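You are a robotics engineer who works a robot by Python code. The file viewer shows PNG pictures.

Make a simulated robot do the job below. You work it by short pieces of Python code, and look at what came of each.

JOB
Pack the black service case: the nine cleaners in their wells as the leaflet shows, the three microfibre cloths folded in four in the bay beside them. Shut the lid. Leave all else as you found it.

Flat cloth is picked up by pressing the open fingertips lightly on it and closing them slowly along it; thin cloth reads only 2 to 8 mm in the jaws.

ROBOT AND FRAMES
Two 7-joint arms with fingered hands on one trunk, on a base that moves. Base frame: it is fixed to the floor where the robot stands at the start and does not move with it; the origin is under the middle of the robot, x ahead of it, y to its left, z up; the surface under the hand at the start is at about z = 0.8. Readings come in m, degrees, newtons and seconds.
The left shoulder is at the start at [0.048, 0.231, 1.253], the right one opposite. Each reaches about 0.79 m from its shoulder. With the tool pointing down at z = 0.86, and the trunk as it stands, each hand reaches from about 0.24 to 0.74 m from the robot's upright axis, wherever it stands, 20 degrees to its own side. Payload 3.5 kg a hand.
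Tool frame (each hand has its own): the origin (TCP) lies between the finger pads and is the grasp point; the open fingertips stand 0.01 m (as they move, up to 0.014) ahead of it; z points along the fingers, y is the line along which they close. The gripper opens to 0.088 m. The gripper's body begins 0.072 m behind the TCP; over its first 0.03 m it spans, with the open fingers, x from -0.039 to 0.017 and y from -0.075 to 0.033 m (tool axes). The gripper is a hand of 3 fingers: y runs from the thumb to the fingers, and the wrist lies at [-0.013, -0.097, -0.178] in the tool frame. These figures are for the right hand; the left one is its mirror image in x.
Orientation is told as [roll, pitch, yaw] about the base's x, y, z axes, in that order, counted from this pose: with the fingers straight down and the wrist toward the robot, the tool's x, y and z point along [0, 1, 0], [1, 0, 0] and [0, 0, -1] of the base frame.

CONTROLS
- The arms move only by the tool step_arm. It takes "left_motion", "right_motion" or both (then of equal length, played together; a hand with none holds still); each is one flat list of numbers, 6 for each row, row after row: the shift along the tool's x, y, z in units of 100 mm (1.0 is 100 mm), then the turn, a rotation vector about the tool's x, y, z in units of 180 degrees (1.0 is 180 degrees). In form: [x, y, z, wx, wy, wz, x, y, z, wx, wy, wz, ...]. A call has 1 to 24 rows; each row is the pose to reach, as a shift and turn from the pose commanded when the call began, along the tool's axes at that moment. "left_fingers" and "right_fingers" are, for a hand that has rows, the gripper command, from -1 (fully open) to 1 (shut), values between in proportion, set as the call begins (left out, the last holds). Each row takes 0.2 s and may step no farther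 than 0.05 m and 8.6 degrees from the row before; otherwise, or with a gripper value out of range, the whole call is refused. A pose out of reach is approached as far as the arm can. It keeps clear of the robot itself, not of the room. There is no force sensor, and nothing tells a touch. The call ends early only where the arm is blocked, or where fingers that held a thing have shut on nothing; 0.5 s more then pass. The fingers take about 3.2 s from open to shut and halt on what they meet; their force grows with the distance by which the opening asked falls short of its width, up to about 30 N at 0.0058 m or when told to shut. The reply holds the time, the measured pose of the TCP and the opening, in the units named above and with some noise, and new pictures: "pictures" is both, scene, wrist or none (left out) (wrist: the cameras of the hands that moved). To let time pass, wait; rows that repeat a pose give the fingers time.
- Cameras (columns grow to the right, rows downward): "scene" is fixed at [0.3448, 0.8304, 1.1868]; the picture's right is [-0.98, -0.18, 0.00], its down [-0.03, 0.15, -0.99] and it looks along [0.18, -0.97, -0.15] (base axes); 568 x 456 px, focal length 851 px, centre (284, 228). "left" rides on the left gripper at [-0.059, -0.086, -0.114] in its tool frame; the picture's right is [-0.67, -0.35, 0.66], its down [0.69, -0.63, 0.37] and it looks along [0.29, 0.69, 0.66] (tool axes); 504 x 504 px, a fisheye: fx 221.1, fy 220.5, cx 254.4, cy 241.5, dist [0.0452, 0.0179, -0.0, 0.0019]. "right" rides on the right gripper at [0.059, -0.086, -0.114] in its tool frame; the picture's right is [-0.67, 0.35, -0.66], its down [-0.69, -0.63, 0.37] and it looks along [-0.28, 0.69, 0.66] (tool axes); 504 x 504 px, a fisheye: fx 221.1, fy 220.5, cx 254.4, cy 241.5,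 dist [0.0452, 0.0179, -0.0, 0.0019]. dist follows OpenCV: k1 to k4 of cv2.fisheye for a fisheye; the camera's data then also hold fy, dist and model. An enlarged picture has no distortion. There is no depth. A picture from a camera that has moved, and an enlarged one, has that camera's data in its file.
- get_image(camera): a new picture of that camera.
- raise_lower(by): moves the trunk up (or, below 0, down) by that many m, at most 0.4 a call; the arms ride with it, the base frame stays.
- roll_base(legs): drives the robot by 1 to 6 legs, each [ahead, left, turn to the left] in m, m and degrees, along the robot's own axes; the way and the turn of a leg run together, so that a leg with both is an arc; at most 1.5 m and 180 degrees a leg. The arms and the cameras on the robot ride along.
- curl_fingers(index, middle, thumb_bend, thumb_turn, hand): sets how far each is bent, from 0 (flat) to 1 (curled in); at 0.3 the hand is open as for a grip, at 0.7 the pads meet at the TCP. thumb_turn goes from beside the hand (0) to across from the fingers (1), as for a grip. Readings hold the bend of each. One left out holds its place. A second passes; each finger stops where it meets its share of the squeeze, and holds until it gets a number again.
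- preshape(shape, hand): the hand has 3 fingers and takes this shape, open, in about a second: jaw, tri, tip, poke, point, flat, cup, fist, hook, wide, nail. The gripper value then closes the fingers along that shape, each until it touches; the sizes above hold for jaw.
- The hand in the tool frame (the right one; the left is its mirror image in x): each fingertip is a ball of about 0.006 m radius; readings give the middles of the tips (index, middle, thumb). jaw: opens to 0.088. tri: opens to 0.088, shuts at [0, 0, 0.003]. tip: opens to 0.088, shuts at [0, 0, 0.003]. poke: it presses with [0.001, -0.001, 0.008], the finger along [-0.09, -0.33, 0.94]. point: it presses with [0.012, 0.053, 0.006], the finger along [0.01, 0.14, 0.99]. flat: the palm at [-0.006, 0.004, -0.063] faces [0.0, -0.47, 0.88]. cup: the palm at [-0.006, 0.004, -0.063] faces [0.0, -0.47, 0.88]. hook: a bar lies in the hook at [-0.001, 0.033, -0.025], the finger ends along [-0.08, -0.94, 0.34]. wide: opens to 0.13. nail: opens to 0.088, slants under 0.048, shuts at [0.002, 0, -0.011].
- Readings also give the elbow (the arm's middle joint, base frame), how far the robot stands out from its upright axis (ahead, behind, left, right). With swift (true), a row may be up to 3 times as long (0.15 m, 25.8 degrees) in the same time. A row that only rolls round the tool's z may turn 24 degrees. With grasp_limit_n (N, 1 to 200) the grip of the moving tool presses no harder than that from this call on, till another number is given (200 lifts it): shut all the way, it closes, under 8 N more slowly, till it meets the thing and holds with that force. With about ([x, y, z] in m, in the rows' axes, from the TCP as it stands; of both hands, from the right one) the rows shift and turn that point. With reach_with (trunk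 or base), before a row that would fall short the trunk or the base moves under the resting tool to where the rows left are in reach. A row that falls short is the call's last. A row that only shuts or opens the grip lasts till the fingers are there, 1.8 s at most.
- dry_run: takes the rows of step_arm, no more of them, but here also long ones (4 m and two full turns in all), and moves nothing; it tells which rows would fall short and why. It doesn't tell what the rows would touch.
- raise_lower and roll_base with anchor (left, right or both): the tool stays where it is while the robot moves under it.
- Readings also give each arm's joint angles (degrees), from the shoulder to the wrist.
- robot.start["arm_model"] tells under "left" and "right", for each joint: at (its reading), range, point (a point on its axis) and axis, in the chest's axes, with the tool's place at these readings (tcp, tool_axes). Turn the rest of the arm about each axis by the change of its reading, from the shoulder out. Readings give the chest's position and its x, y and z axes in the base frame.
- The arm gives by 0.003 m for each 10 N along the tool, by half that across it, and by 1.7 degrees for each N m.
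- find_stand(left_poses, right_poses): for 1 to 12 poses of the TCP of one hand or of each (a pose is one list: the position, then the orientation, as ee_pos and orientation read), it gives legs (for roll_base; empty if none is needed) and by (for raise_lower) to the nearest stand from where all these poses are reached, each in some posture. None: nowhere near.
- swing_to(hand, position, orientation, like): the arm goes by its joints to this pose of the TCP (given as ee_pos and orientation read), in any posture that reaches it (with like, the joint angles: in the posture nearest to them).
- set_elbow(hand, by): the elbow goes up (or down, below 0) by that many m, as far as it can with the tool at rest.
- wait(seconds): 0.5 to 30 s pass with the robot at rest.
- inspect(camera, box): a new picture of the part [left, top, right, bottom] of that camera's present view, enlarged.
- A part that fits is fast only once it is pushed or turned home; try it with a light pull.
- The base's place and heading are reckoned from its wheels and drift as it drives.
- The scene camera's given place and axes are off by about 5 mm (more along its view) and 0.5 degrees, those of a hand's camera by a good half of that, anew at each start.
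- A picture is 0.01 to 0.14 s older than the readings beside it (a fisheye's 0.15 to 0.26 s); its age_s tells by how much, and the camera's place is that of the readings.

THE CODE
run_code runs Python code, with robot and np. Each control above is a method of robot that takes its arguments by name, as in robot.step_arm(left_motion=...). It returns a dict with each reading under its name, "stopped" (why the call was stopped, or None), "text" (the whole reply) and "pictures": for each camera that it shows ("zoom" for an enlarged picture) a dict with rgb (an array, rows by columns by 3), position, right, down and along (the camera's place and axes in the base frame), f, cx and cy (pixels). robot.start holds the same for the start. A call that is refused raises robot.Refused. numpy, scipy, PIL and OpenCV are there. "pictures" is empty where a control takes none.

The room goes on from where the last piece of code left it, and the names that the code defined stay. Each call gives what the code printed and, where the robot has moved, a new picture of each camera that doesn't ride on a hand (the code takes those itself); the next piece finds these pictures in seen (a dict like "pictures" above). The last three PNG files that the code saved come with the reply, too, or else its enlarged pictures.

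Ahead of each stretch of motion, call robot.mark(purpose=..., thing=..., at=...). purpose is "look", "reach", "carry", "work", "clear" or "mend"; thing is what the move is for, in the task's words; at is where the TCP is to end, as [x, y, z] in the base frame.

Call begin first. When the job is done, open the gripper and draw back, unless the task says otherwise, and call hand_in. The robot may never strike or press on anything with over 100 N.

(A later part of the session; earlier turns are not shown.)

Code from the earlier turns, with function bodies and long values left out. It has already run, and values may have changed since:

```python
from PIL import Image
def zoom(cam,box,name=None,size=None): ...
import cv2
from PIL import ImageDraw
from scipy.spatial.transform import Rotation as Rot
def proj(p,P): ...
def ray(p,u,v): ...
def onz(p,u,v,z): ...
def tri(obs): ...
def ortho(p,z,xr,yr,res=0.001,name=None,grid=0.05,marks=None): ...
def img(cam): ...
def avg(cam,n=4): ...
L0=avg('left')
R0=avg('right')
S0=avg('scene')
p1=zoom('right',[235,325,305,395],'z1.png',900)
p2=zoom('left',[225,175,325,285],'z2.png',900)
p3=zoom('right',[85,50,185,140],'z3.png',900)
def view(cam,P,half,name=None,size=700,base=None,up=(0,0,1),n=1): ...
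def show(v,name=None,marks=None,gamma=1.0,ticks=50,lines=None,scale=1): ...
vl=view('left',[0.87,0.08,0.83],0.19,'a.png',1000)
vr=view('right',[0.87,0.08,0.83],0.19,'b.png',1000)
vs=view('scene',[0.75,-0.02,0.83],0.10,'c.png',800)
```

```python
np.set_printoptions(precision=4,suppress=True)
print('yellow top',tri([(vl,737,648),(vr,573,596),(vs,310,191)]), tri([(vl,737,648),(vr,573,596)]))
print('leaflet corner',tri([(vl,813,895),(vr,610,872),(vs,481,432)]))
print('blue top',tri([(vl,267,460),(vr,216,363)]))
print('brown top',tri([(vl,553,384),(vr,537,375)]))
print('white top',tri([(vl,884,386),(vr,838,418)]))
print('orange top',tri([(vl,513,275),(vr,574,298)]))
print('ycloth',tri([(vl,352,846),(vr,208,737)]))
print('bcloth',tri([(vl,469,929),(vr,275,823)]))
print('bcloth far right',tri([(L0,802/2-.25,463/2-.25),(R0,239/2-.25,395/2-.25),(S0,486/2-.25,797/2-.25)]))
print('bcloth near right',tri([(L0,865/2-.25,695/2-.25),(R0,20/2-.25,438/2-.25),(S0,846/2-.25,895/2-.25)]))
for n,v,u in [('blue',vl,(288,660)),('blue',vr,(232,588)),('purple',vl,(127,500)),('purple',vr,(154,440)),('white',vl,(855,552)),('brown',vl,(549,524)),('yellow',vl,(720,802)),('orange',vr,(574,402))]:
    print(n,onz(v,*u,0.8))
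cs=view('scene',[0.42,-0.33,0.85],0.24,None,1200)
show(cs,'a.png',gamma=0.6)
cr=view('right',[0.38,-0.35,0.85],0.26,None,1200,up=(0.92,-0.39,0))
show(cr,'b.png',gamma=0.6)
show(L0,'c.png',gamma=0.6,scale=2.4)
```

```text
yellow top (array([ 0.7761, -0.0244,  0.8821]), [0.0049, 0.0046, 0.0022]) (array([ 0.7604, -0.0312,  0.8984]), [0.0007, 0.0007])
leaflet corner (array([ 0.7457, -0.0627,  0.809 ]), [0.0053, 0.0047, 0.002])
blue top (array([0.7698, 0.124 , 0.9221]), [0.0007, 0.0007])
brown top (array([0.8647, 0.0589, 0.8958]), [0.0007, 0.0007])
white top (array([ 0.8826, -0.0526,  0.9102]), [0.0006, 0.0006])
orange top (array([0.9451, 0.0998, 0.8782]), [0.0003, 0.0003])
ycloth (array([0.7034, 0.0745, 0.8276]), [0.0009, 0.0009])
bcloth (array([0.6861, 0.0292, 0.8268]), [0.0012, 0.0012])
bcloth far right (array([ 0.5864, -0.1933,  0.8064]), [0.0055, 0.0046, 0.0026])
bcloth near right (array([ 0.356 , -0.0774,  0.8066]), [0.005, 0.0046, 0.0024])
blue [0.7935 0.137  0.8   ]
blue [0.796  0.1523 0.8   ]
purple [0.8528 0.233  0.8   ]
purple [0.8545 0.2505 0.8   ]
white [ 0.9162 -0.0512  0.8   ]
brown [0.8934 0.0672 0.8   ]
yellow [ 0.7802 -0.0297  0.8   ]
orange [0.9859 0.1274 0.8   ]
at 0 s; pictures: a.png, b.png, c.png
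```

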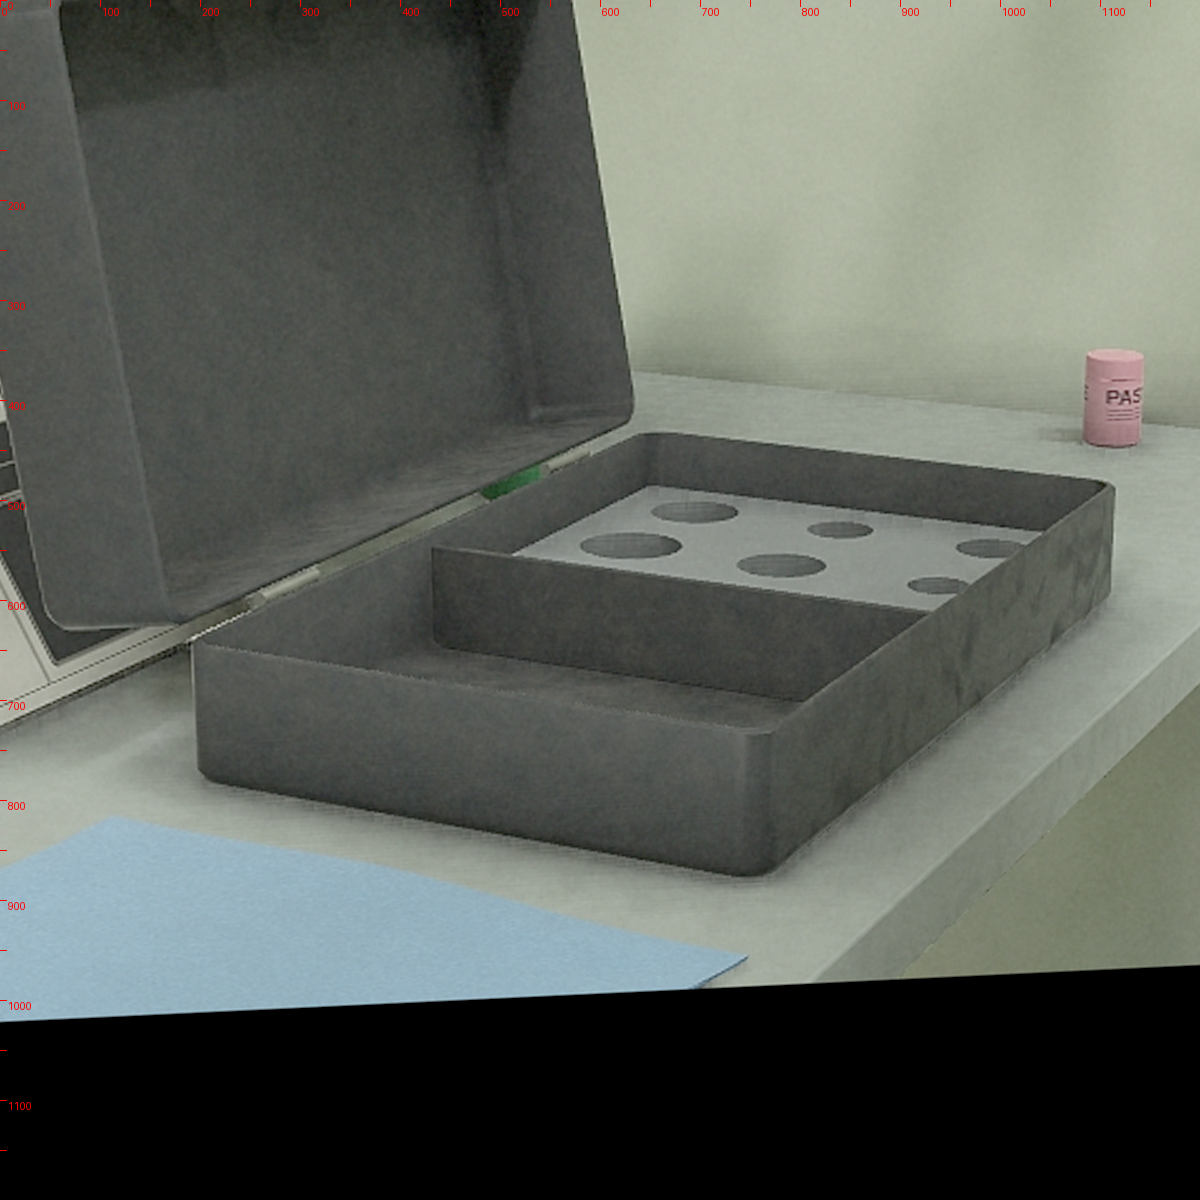

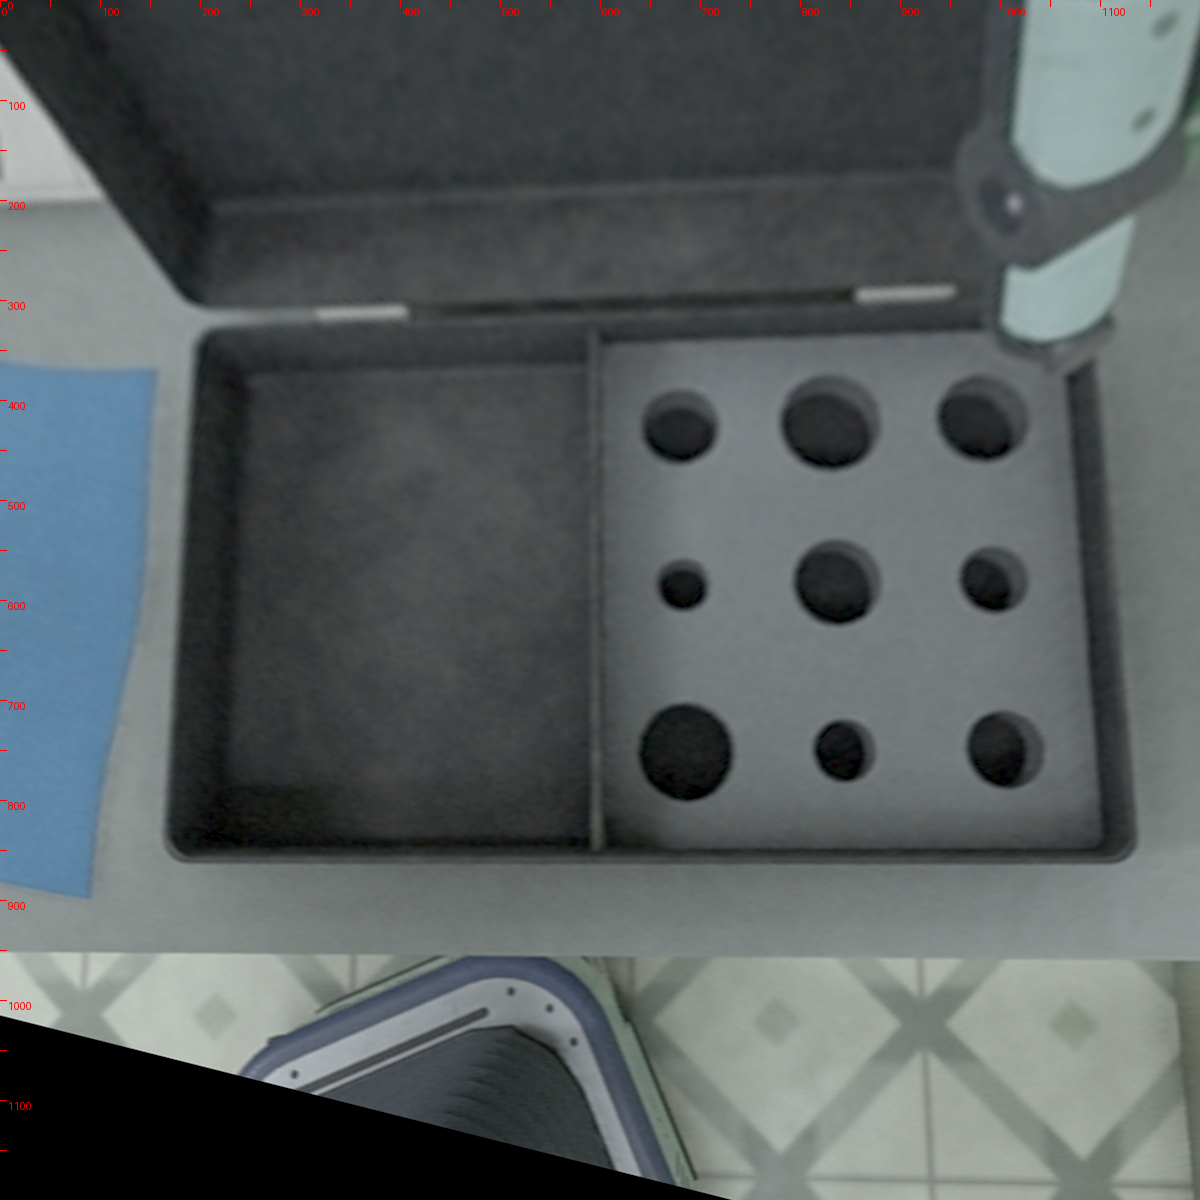

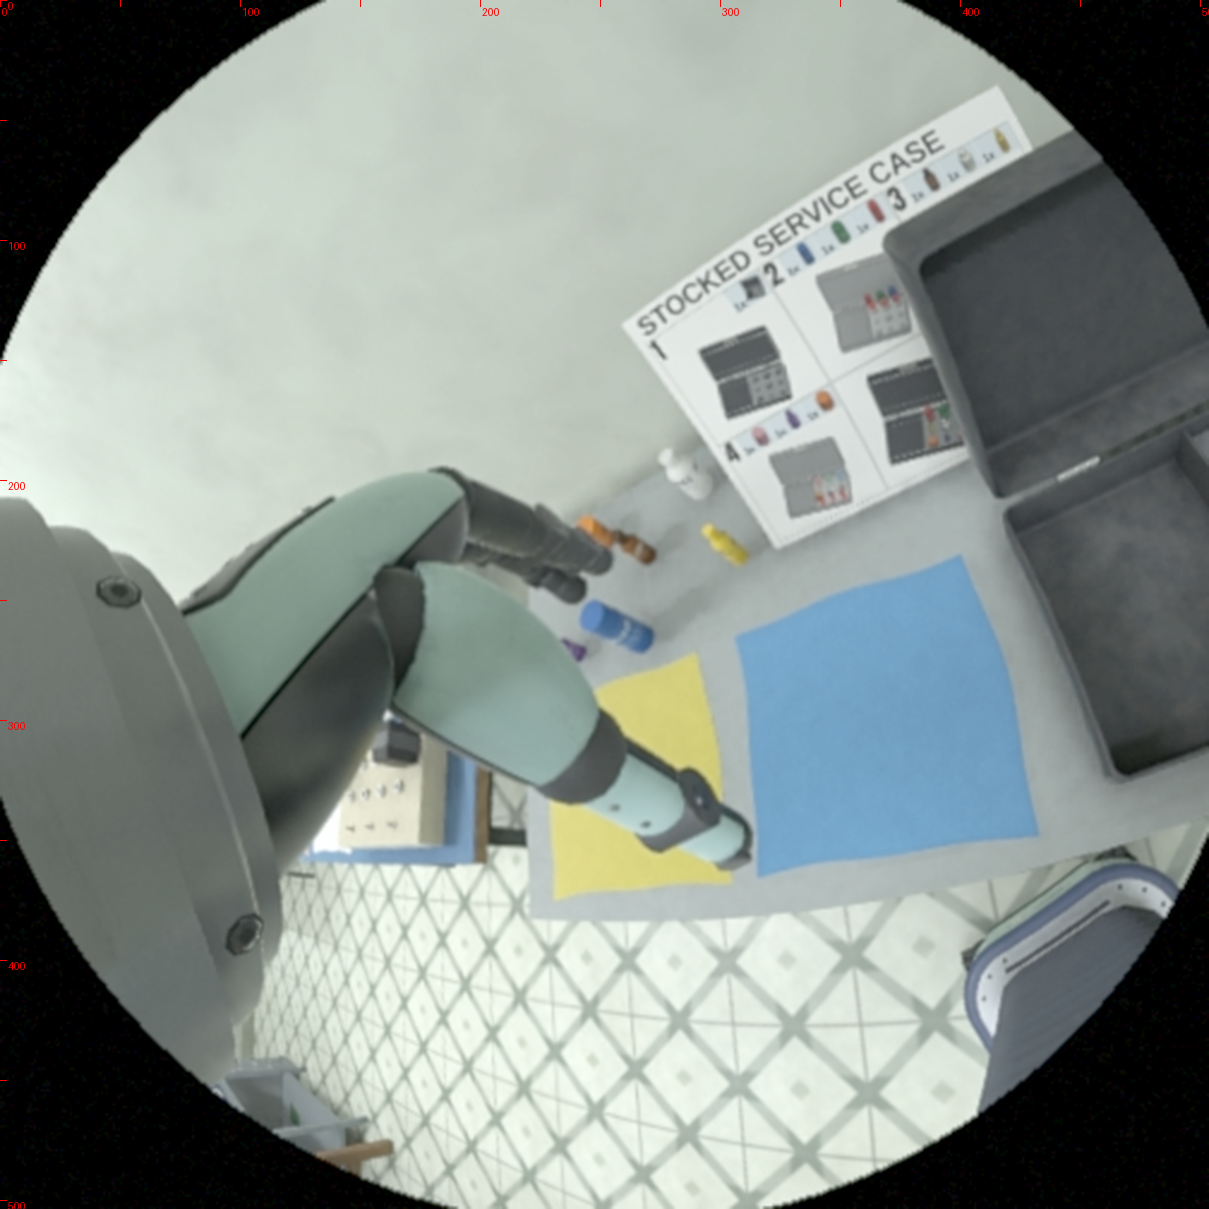

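```python
import time
RZ0=np.array([[0,1,0],[1,0,0],[0,0,-1.]]).T
def Rof(o): return Rot.from_euler('xyz',o,degrees=True).as_matrix()@RZ0
def oof(R): return Rot.from_matrix(R@RZ0.T).as_euler('xyz',degrees=True)
st=robot.get_image(camera='scene')
print(st.keys()); print(st['text'])
st=robot.start
tips={h:np.array(st[h+'_ee_pos'])+np.array(st[h+'_fingertips'])@Rof(st[h+'_orientation']).T for h in('left','right')}
print(tips)
ft=view('scene',[0.44,-0.1,1.215],0.095,None,1200)
show(ft,'a.png',marks=np.vstack([tips['left'],tips['right']]))
gp=view('scene',[0.5,-0.43,0.865],0.09,None,1000); show(gp,'b.png',gamma=0.6)
pk=view('right',[0.2,-0.75,0.82],0.17,None,1000); show(pk,'c.png',gamma=0.7)
```

```text
dict_keys(['stopped', 'text', 'taken', 'pictures'])
taken
{'left': array([[ 0.5154, -0.0293,  1.195 ],
       [ 0.5162, -0.0158,  1.1934],
       [ 0.4172, -0.0241,  1.1958]]), 'right': array([[ 0.4306, -0.4055,  1.1932],
       [ 0.4314, -0.4192,  1.1924],
       [ 0.3317, -0.4105,  1.1948]])}
at 0 s; pictures: a.png, b.png, c.png
```

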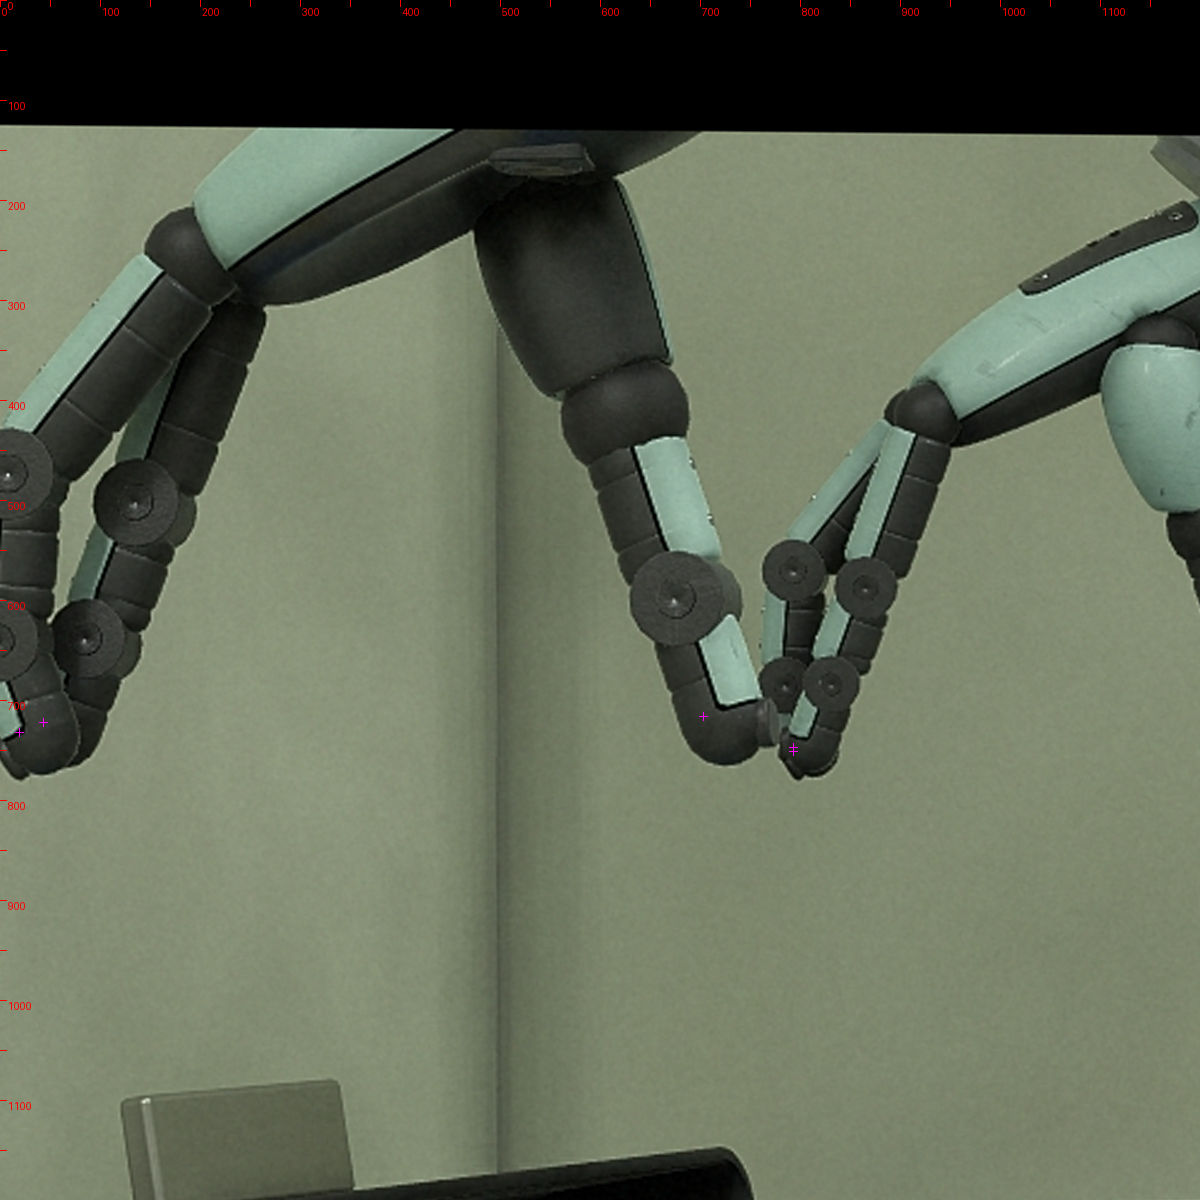

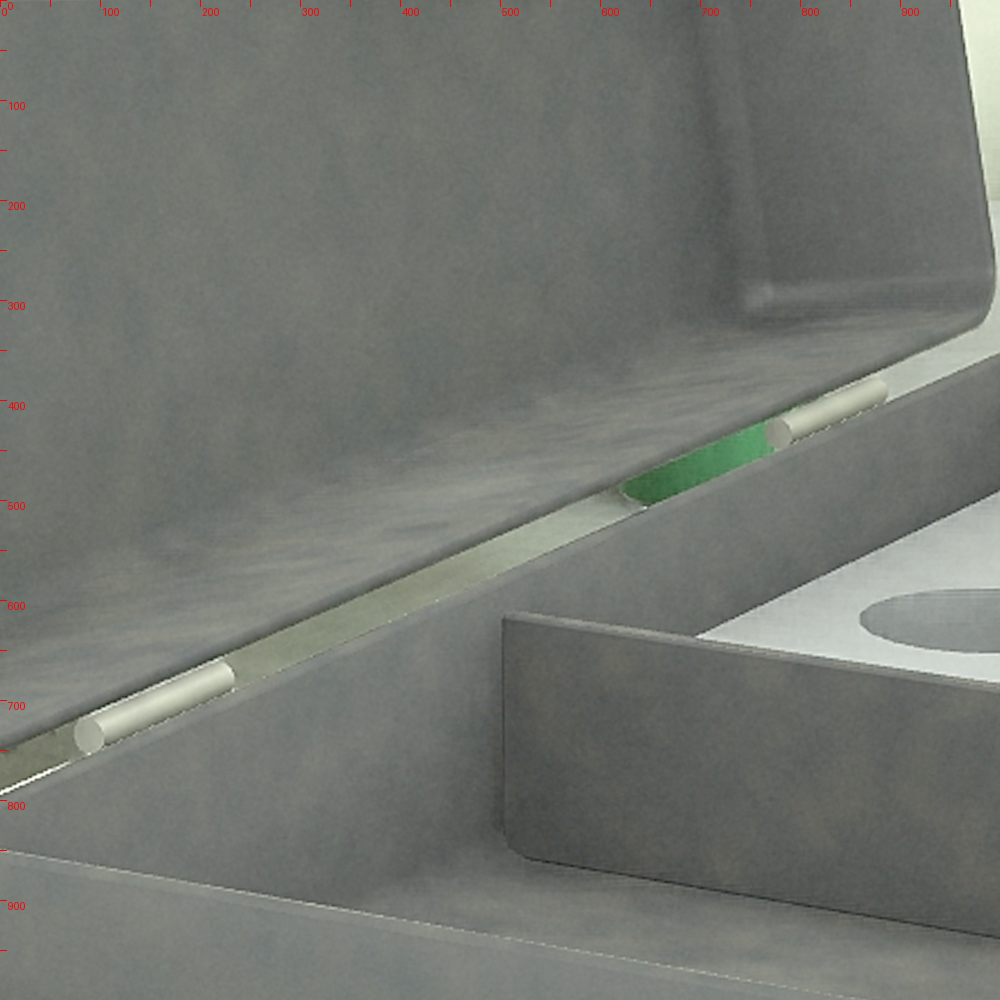

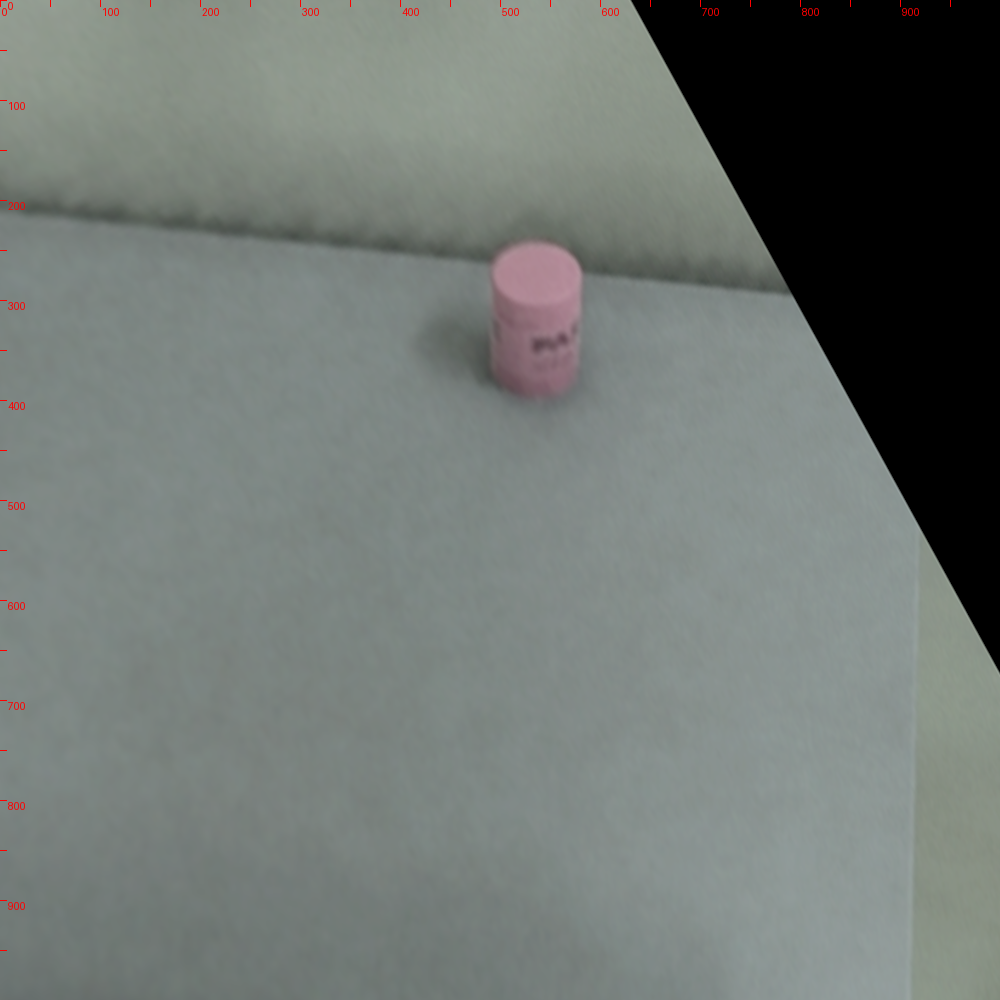

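```python
STAND=0
def mont(vs,name,cols=4,gamma=0.7,labels=None,marks=None):
    s=vs[0]['rgb'].shape[0]; rows=(len(vs)+cols-1)//cols
    M=Image.new('RGB',(cols*s,rows*s))
    for i,v in enumerate(vs):
        I=show(v,None,gamma=gamma,ticks=0,marks=None if marks is None else marks[i]);D=ImageDraw.Draw(I,'RGBA')
        D.rectangle([0,0,s,s],outline=(255,255,0))
        D.text((3,3),str(i)+(' '+labels[i] if labels else ''),fill=(255,0,0))
        M.paste(I,((i%cols)*s,(i//cols)*s))
    M.save(name); return M
def mpix(vs,X,Y,cols=4):
    s=vs[0]['rgb'].shape[0]; i=int(Y//s)*cols+int(X//s); return vs[i],X%s,Y%s
B={'left':L0,'right':R0,'scene':S0}
print(np.std([img('left')['position'] for _ in range(6)],0),np.std([img('left')['along'] for _ in range(6)],0))
ltl=tri([(L0,622/2.4,323/2.4),(R0,428/2,157/2)])[0]; ltr=tri([(L0,998/2.4,86/2.4),(R0,586/2,417/2)])[0]
print(ltl,ltr)
h1=tri([(cr,317,315),(gp,89,737)]);h2=tri([(cr,855,296),(gp,778,433)]);print(h1,h2)
F={'bfr':([0.5864,-0.1933,0.8064],'left right scene'),'bnr':([0.356,-0.0774,0.8066],'left right scene'),
'bfl':([0.705,0.042,0.80],'left right'),'lbl':([0.7457,-0.0627,0.809],'left right scene'),'ltl':(ltl,'left right'),'h1':(h1[0],'left right scene')}
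V=[];lab=[]
for k,(P,cs_) in F.items():
    for c in cs_.split():
        v=view(c,P,0.025,None,300,base=B[c],n=2); v['cam']=c;v['stand']=0;V.append(v);lab.append(k+' '+c)
mont(V,'a.png',labels=lab)
V1=V;lab1=lab
```

```text
[0. 0. 0.] [0. 0. 0.]
[ 0.8655 -0.1251  1.0774] [ 0.709  -0.4968  1.0748]
(array([ 0.5492, -0.2836,  0.861 ]), [0.0004, 0.0004]) (array([ 0.4565, -0.5043,  0.8609]), [0.0003, 0.0003])
at 0 s; pictures: a.png
```

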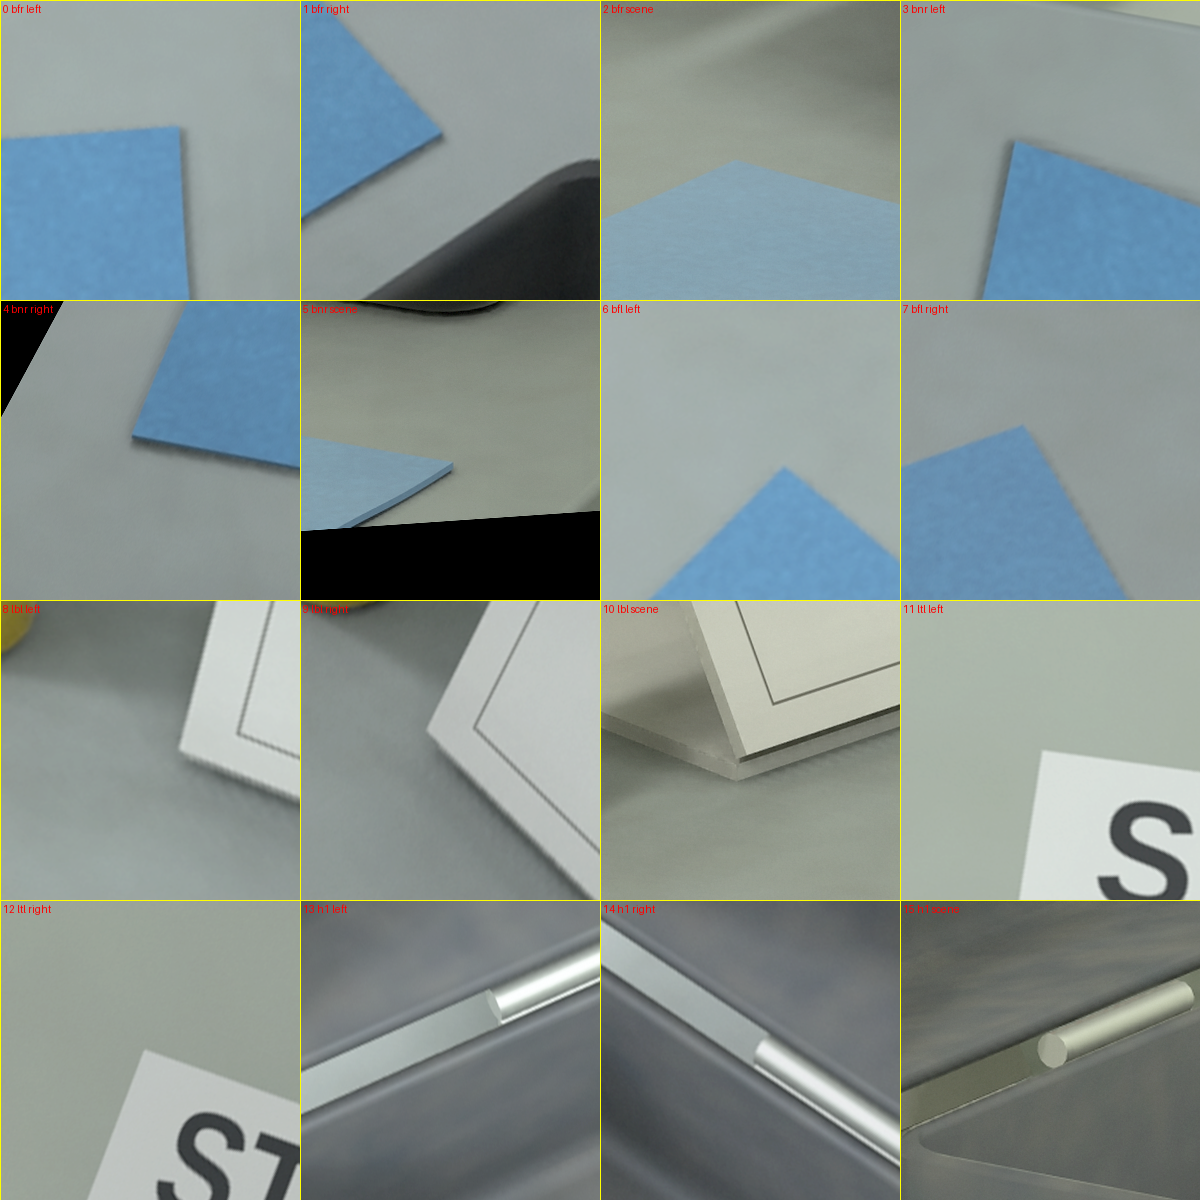

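```python
OBS=[]  # (feature, cam, stand, pos, R(3x3 cols right,down,along), ray in cam, sigma_rad)
def addobs(name,v,u,w,sig=0.0006,cam=None,stand=None):
    d=ray(v,u,w)
    cam=cam or v['cam']; stand=v.get('stand',0) if stand is None else stand
    b=v.get('base',B[cam])
    R=np.array([b['right'],b['down'],b['along']]).T
    OBS.append((name,cam,stand,np.array(v['position']),R,d,sig))
for n,X,Y in [('bfr',180,127),('bfr',442,133),('bfr',738,159),('bnr',1015,140),('bnr',132,435),('bnr',453,464),('bfl',784,467),('bfl',1024,425),
 ('lbl',239,734),('lbl',474,728),('lbl',773,704),('ltl',1042,750),('ltl',145,1049),('h1',493,1005),('h1',761,1051),('h1',1052,1050)]:
    v,u,w=mpix(V1,X,Y); addobs(n,v,u,w)
wc=tri([(cr,838,582),(cs,781,565)])[0]; wb=tri([(cr,983,418),(cs,694,512)])[0]; wn=tri([(cr,994,579),(cs,840,530)])[0]
pkt=tri([(pk,537,272),(cs,1115,356)])[0]
print(wc,wb,wn,pkt)
F={'wc':(wc,'right scene',.028),'wb':(wb,'right scene',.028),'pkt':(pkt,'right scene',.025),'h2':(h2[0],'right scene',.025),'ytop':([0.7761,-0.0244,0.8821],'left right scene',.025),'ltr':(ltr,'left right',.03),
'thL':(tips['left'][2],'left scene',0.02),'thR':(tips['right'][2],'right scene',0.02),'fL':(tips['left'][:2].mean(0),'left',0.022),'fR':(tips['right'][:2].mean(0),'right',0.022)}
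V=[];lab=[];mk=[]
for k,(P,cs_,hh) in F.items():
    for c in cs_.split():
        v=view(c,P,hh,None,300,base=B[c],n=2); v['cam']=c;v['stand']=0;V.append(v);lab.append(k+' '+c)
        mk.append(np.vstack([tips['left'],tips['right']]))
mont(V,'a.png',labels=lab,marks=mk)
V2=V
```

```text
[ 0.3482 -0.45    0.8326] [ 0.3899 -0.5406  0.8326] [ 0.322  -0.5124  0.8325] [ 0.1682 -0.8231  0.852 ]
at 0 s; pictures: a.png
```

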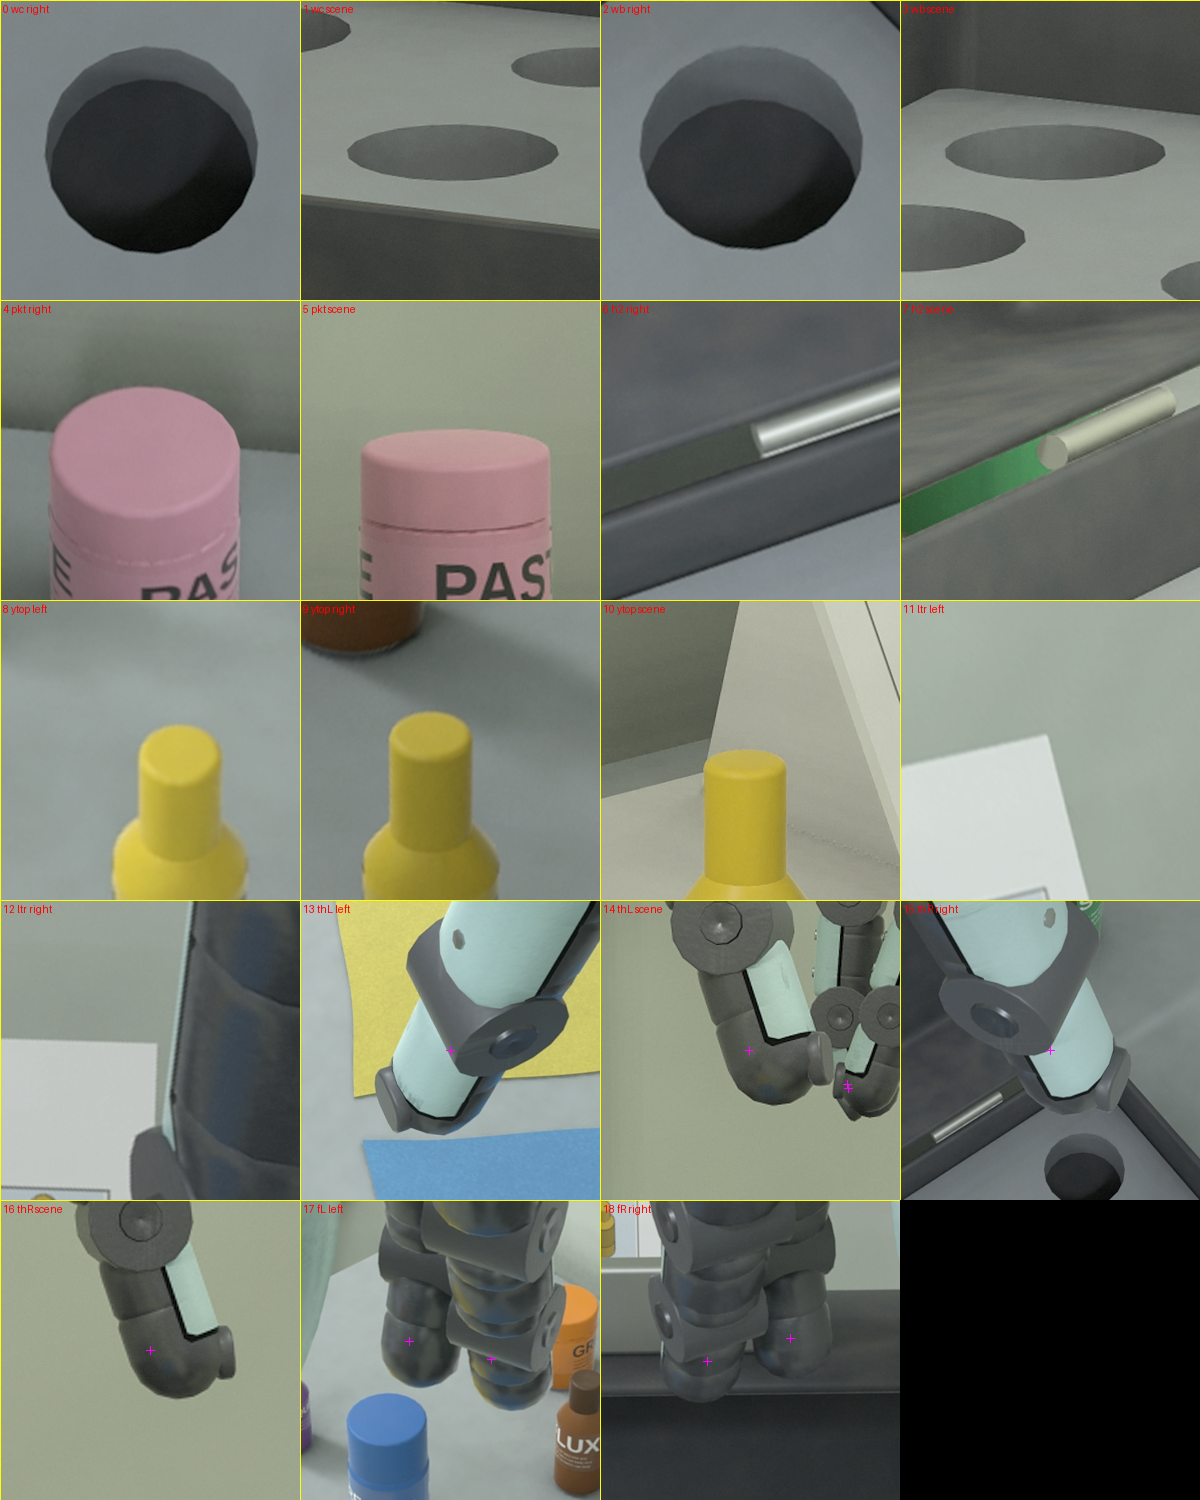

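```python
from scipy.optimize import least_squares
for n,X,Y in [('wc',151.5,150),('wc',453,152.5),('wb',751,147),('wb',1055.5,152),('pkt',145,449),('pkt',456,448),('h2',758,442),('h2',1053,452),
 ('ytop',180,753),('ytop',430,733),('ytop',745,762),('ltr',1047,735),('ltr',157,1044)]:
    v,u,w=mpix(V2,X,Y); addobs(n,v,u,w)
KNOWN={}
for n,X,Y,P,s in [('thL',773,1063,tips['left'][2],.0008),('thR',178,1356,tips['right'][2],.0008),('mL',417,1351,tips['left'][1],.004),('iL',511,1371,tips['left'][0],.004),
   ('iR',700,1362,tips['right'][0],.004),('mR',794,1341,tips['right'][1],.004),('thL',443,1088,tips['left'][2],.012),('thR',1075,1068,tips['right'][2],.012)]:
    v,u,w=mpix(V2,X,Y); addobs(n,v,u,w,s); KNOWN[n]=P
addobs('iL',ft,41,733,.001,'scene',0); addobs('iR',ft,813,750,.001,'scene',0)
SAMEZ=[['bfr','bnr','bfl'],['wc','wb'],['h1','h2'],['ltl','ltr']]
CAMS=['left','right','scene']
CAL={c:np.zeros(6) for c in CAMS}; STERR={0:np.zeros(3)}; PTS={}; STREF={0:np.zeros(3)}
def standT(e,ref):
    # odometry -> world: turn about the robot's place, then shift
    Rz=Rot.from_rotvec([0,0,e[2]]).as_matrix()
    return Rz, ref+np.array([e[0],e[1],0])-Rz@ref
def corr(cam,stand,pos,R,cal,sterr):
    e=cal[cam]; dR=R@Rot.from_rotvec(e[3:]).as_matrix()@R.T; p=pos+R@e[:3]
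    if cam!='scene' and stand is not None:
        Rz,t=standT(sterr[stand],STREF[stand]); p=Rz@p+t; dR=Rz@dR
    return p,dR
def BA(verbose=True):
    names=sorted({o[0] for o in OBS if o[0] not in KNOWN}); stands=sorted(s for s in STERR if s!=0)
    x0=[CAL[c] for c in CAMS]+[STERR[s] for s in stands]
    for n in names:
        if n not in PTS:
            A=np.eye(3)*1e-9;b=np.zeros(3)
            for o in OBS:
                if o[0]==n: M=np.eye(3)-np.outer(o[5],o[5]);A+=M;b+=M@o[3]
            PTS[n]=np.linalg.solve(A,b)
        x0.append(PTS[n])
    x0=np.concatenate(x0)
    def unp(x):
        cal={c:x[6*i:6*i+6] for i,c in enumerate(CAMS)};k=18;se={0:np.zeros(3)}
        for s in stands: se[s]=x[k:k+3];k+=3
        pts={n:x[k+3*i:k+3*i+3] for i,n in enumerate(names)};pts.update(KNOWN);return cal,se,pts
    def res(x):
        cal,se,pts=unp(x);r=[]
        for n,cam,s,pos,R,d,sig in OBS:
            p,dR=corr(cam,s,pos,R,cal,se);q=pts[n]-p;q/=np.linalg.norm(q);r.append(np.cross(q,dR@d)/sig)
        for c in CAMS:
            k=1 if c=='scene' else 0.6
            r.append(cal[c]/np.array([.004*k,.004*k,.006*k,.007*k,.007*k,.007*k]))
        for s in stands: r.append(se[s]/np.array([.03,.03,.03]))
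        for g in SAMEZ:
            g=[n for n in g if n in pts]
            z=np.array([pts[n][2] for n in g]);r.append((z-z.mean())/0.0003)
        return np.concatenate(r)
    S=least_squares(res,x0,x_scale=0.001,loss='soft_l1')
    cal,se,pts=unp(S.x);CAL.update(cal);STERR.update(se);PTS.update({n:pts[n] for n in names})
    cov=np.linalg.pinv(S.jac.T@S.jac);sd=np.sqrt(np.diag(cov))
    if verbose:
        for i,c in enumerate(CAMS): print(c,(cal[c][:3]*1e3).round(1),np.degrees(cal[c][3:]).round(2),'+-',(sd[6*i:6*i+3]*1e3).round(1),np.degrees(sd[6*i+3:6*i+6]).round(2))
        for s in stands: print('stand',s,(se[s][:2]*1e3).round(1),np.degrees(se[s][2]).round(2))
        k=18+3*len(stands)
        for i,n in enumerate(names): print(n,pts[n],(sd[k+3*i:k+3*i+3]*1e3).round(1))
        r=res(S.x)[:3*len(OBS)].reshape(-1,3);e=np.linalg.norm(r,axis=1)
        print('rms',np.sqrt((e**2).mean()),[(OBS[i][0],OBS[i][1],OBS[i][2],round(e[i],1)) for i in np.argsort(-e)[:6]])
BA()
```

```text
left [-2.   1.1  5.5] [ 0.02 -0.17  0.12] +- [0.7 0.7 1. ] [0.14 0.14 0.11]
right [ 0.6 -0.7  5. ] [-0.15  0.11  0.02] +- [0.8 0.7 1. ] [0.11 0.15 0.1 ]
scene [ 0.3 -3.4  1.3] [-0.11 -0.16 -0.01] +- [2.2 2.  3.8] [0.11 0.12 0.12]
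bfl [0.704  0.0389 0.8055] [1.8 1.3 1.6]
bfr [ 0.5916 -0.1943  0.8055] [1.3 0.9 1.6]
bnr [ 0.358  -0.0776  0.8055] [1.1 1.  1.6]
h1 [ 0.5526 -0.2887  0.8603] [1.2 0.8 1.4]
h2 [ 0.4595 -0.5083  0.8603] [1.1 1.2 1.5]
lbl [ 0.7483 -0.0724  0.8152] [1.7 1.1 1.8]
ltl [ 0.8867 -0.121   1.0672] [2.2 1.  1.3]
ltr [ 0.7235 -0.5051  1.0671] [1.8 1.2 1.3]
pkt [ 0.1723 -0.8231  0.8526] [1.7 3.2 2.3]
wb [ 0.3929 -0.5428  0.8324] [1.2 1.4 1.6]
wc [ 0.3513 -0.4521  0.8325] [1.1 1.1 1.6]
ytop [ 0.7797 -0.0247  0.8813] [1.8 1.1 1.6]
rms 0.69315254150049 [('iL', 'scene', 0, np.float64(2.9)), ('iR', 'right', 0, np.float64(1.4)), ('thL', 'scene', 0, np.float64(1.1)), ('thL', 'left', 0, np.float64(1.0)), ('mL', 'left', 0, np.float64(0.9)), ('iL', 'left', 0, np.float64(0.9))]
at 0 s; pictures: none, as the robot has not moved
```

```python
TH=np.radians(-23.0)
RT=Rot.from_rotvec([0,0,TH]).as_matrix()   # bench frame -> world
def toT(p,cam=None,stand=None):
    """picture with calibrated pose in the bench frame"""
    cam=cam or p['cam']; stand=p.get('stand',0) if stand is None else stand
    b=p.get('base',B[cam]); R=np.array([b['right'],b['down'],b['along']]).T
    pos,dR=corr(cam,stand,np.array(p['position']),R,CAL,STERR)
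    q=dict(p); q['position']=RT.T@pos
    for k in('right','down','along'): q[k]=RT.T@dR@p[k]
    q['raw']=p
    return q
for c in B: B[c]['cam']=c;B[c]['stand']=0
for v,c in [(vl,'left'),(vr,'right'),(vs,'scene'),(cr,'right'),(cs,'scene'),(pk,'right'),(gp,'scene'),(ft,'scene')]: v['cam']=c;v['stand']=0
for n in PTS: print(n,RT.T@PTS[n])
vlT,vrT,crT,csT,L0T,R0T,S0T=[toT(v) for v in (vl,vr,cr,cs,L0,R0,S0)]
print('blue top',tri([(vlT,267,460),(vrT,216,363)]))
print('brown top',tri([(vlT,553,384),(vrT,537,375)]))
print('white top',tri([(vlT,884,386),(vrT,838,418)]))
print('orange top',tri([(vlT,513,275),(vrT,574,298)]))
print('purple',onz(vlT,127,500,.803),onz(vrT,154,440,.803))
ortho(L0T,0.804,(0.25,1.05),(-0.1,0.9),0.001,'a.png')
ortho(R0T,0.804,(0.25,1.05),(-0.9,0.1),0.001,'b.png')
cg=dict(crT);cg['rgb']=(255*(cr['rgb']/255.)**.6).astype(np.uint8)
ortho(cg,0.8603,(0.33,0.68),(-0.43,0.05),0.0004,'c.png')
```

```text
bfl [0.6328 0.3108 0.8055]
bfr [0.6205 0.0524 0.8055]
bnr [0.3598 0.0684 0.8055]
h1 [ 0.6215 -0.0498  0.8603]
h2 [ 0.6216 -0.2884  0.8603]
lbl [0.7171 0.2258 0.8152]
ltl [0.8635 0.2351 1.0672]
ltr [ 0.8634 -0.1822  1.0671]
pkt [ 0.4802 -0.6903  0.8526]
wb [ 0.5738 -0.3461  0.8324]
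wc [ 0.5    -0.2788  0.8325]
ytop [0.7274 0.2819 0.8813]
blue top (array([0.6749, 0.4361, 0.904 ]), [0.0003, 0.0003])
brown top (array([0.7915, 0.4115, 0.8774]), [0.0005, 0.0005])
white top (array([0.8521, 0.3108, 0.8937]), [0.0003, 0.0003])
orange top (array([0.8529, 0.4844, 0.8581]), [0.0003, 0.0003])
purple [0.694  0.5505 0.803 ] [0.6913 0.5522 0.803 ]
at 0 s; pictures: a.png, b.png, c.png
```

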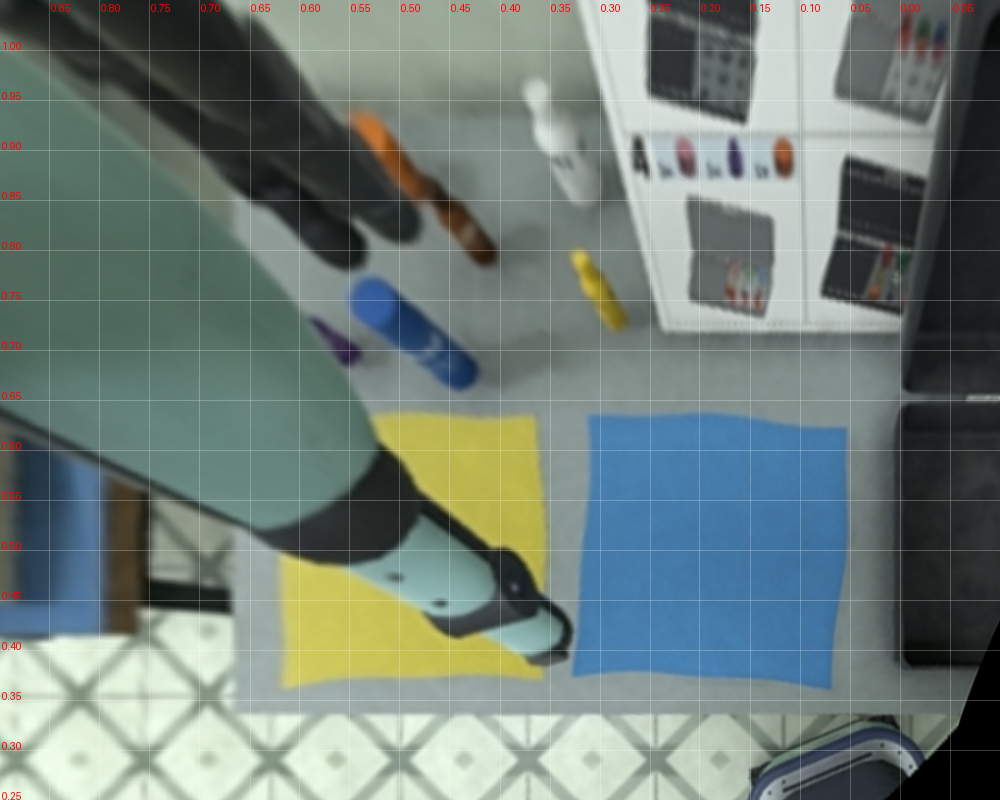

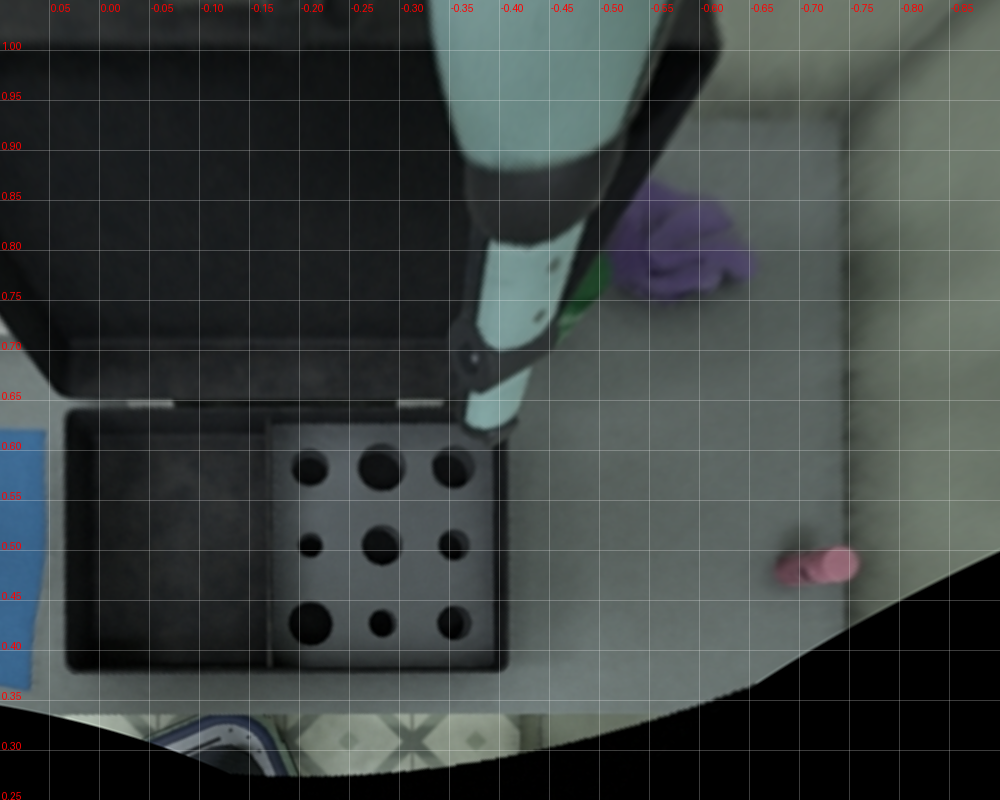

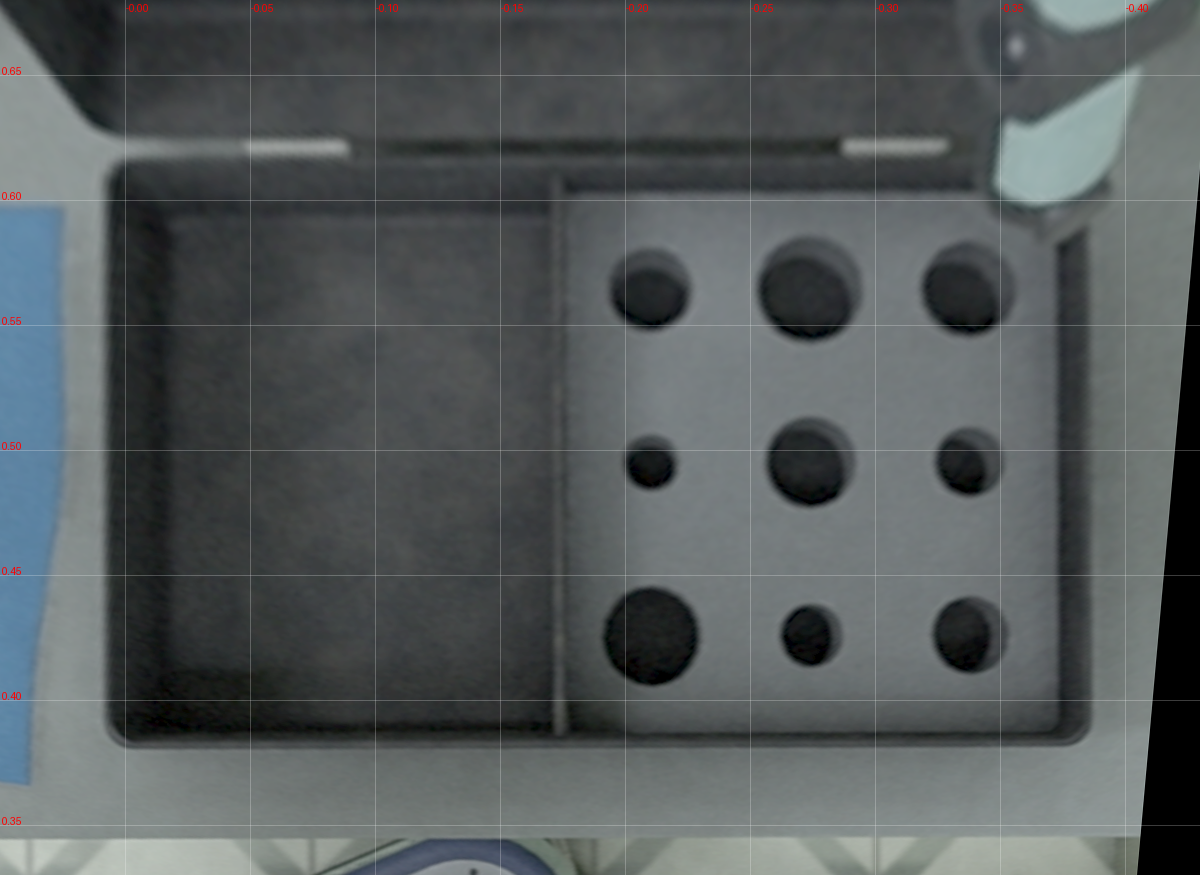

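```python
b1=view('left',[0.15,0.0,0.3],0.45,'a.png',900,up=(1,0,0))
b2=view('right',[0.15,0.0,0.3],0.45,'b.png',900,up=(1,0,0))
p=zoom('scene',[400,300,568,456]); show(p,'c.png',gamma=0.6,scale=1.5)
for h,P in [('left',[0.675,0.436,0.885]),('left',[0.853,0.484,0.85]),('left',[0.852,0.311,0.86]),('right',[0.70,-0.43,0.89]),('right',[0.48,-0.69,0.84])]:
    r=robot.find_stand(**{h+'_poses':[list(RT@np.array(P))+[0,0,-23]]}); print(h,P,r['text'])
```

```text
left [0.675, 0.436, 0.885] legs: [[0.15, 0.0, 0.0]]
by: -0.2
left [0.853, 0.484, 0.85] legs: [[0.3, 0.075, 0.0], [0.0, 0.0, -15.0]]
by: -0.2
left [0.852, 0.311, 0.86] legs: [[0.225, 0.0, 0.0], [0.0, 0.0, -15.0]]
by: -0.2
right [0.7, -0.43, 0.89] legs: [[0.075, -0.075, 0.0]]
by: 0.0
right [0.48, -0.69, 0.84] legs: [[0.0, -0.15, 0.0]]
by: 0.0
at 0 s; pictures: scene, a.png, b.png, c.png
```

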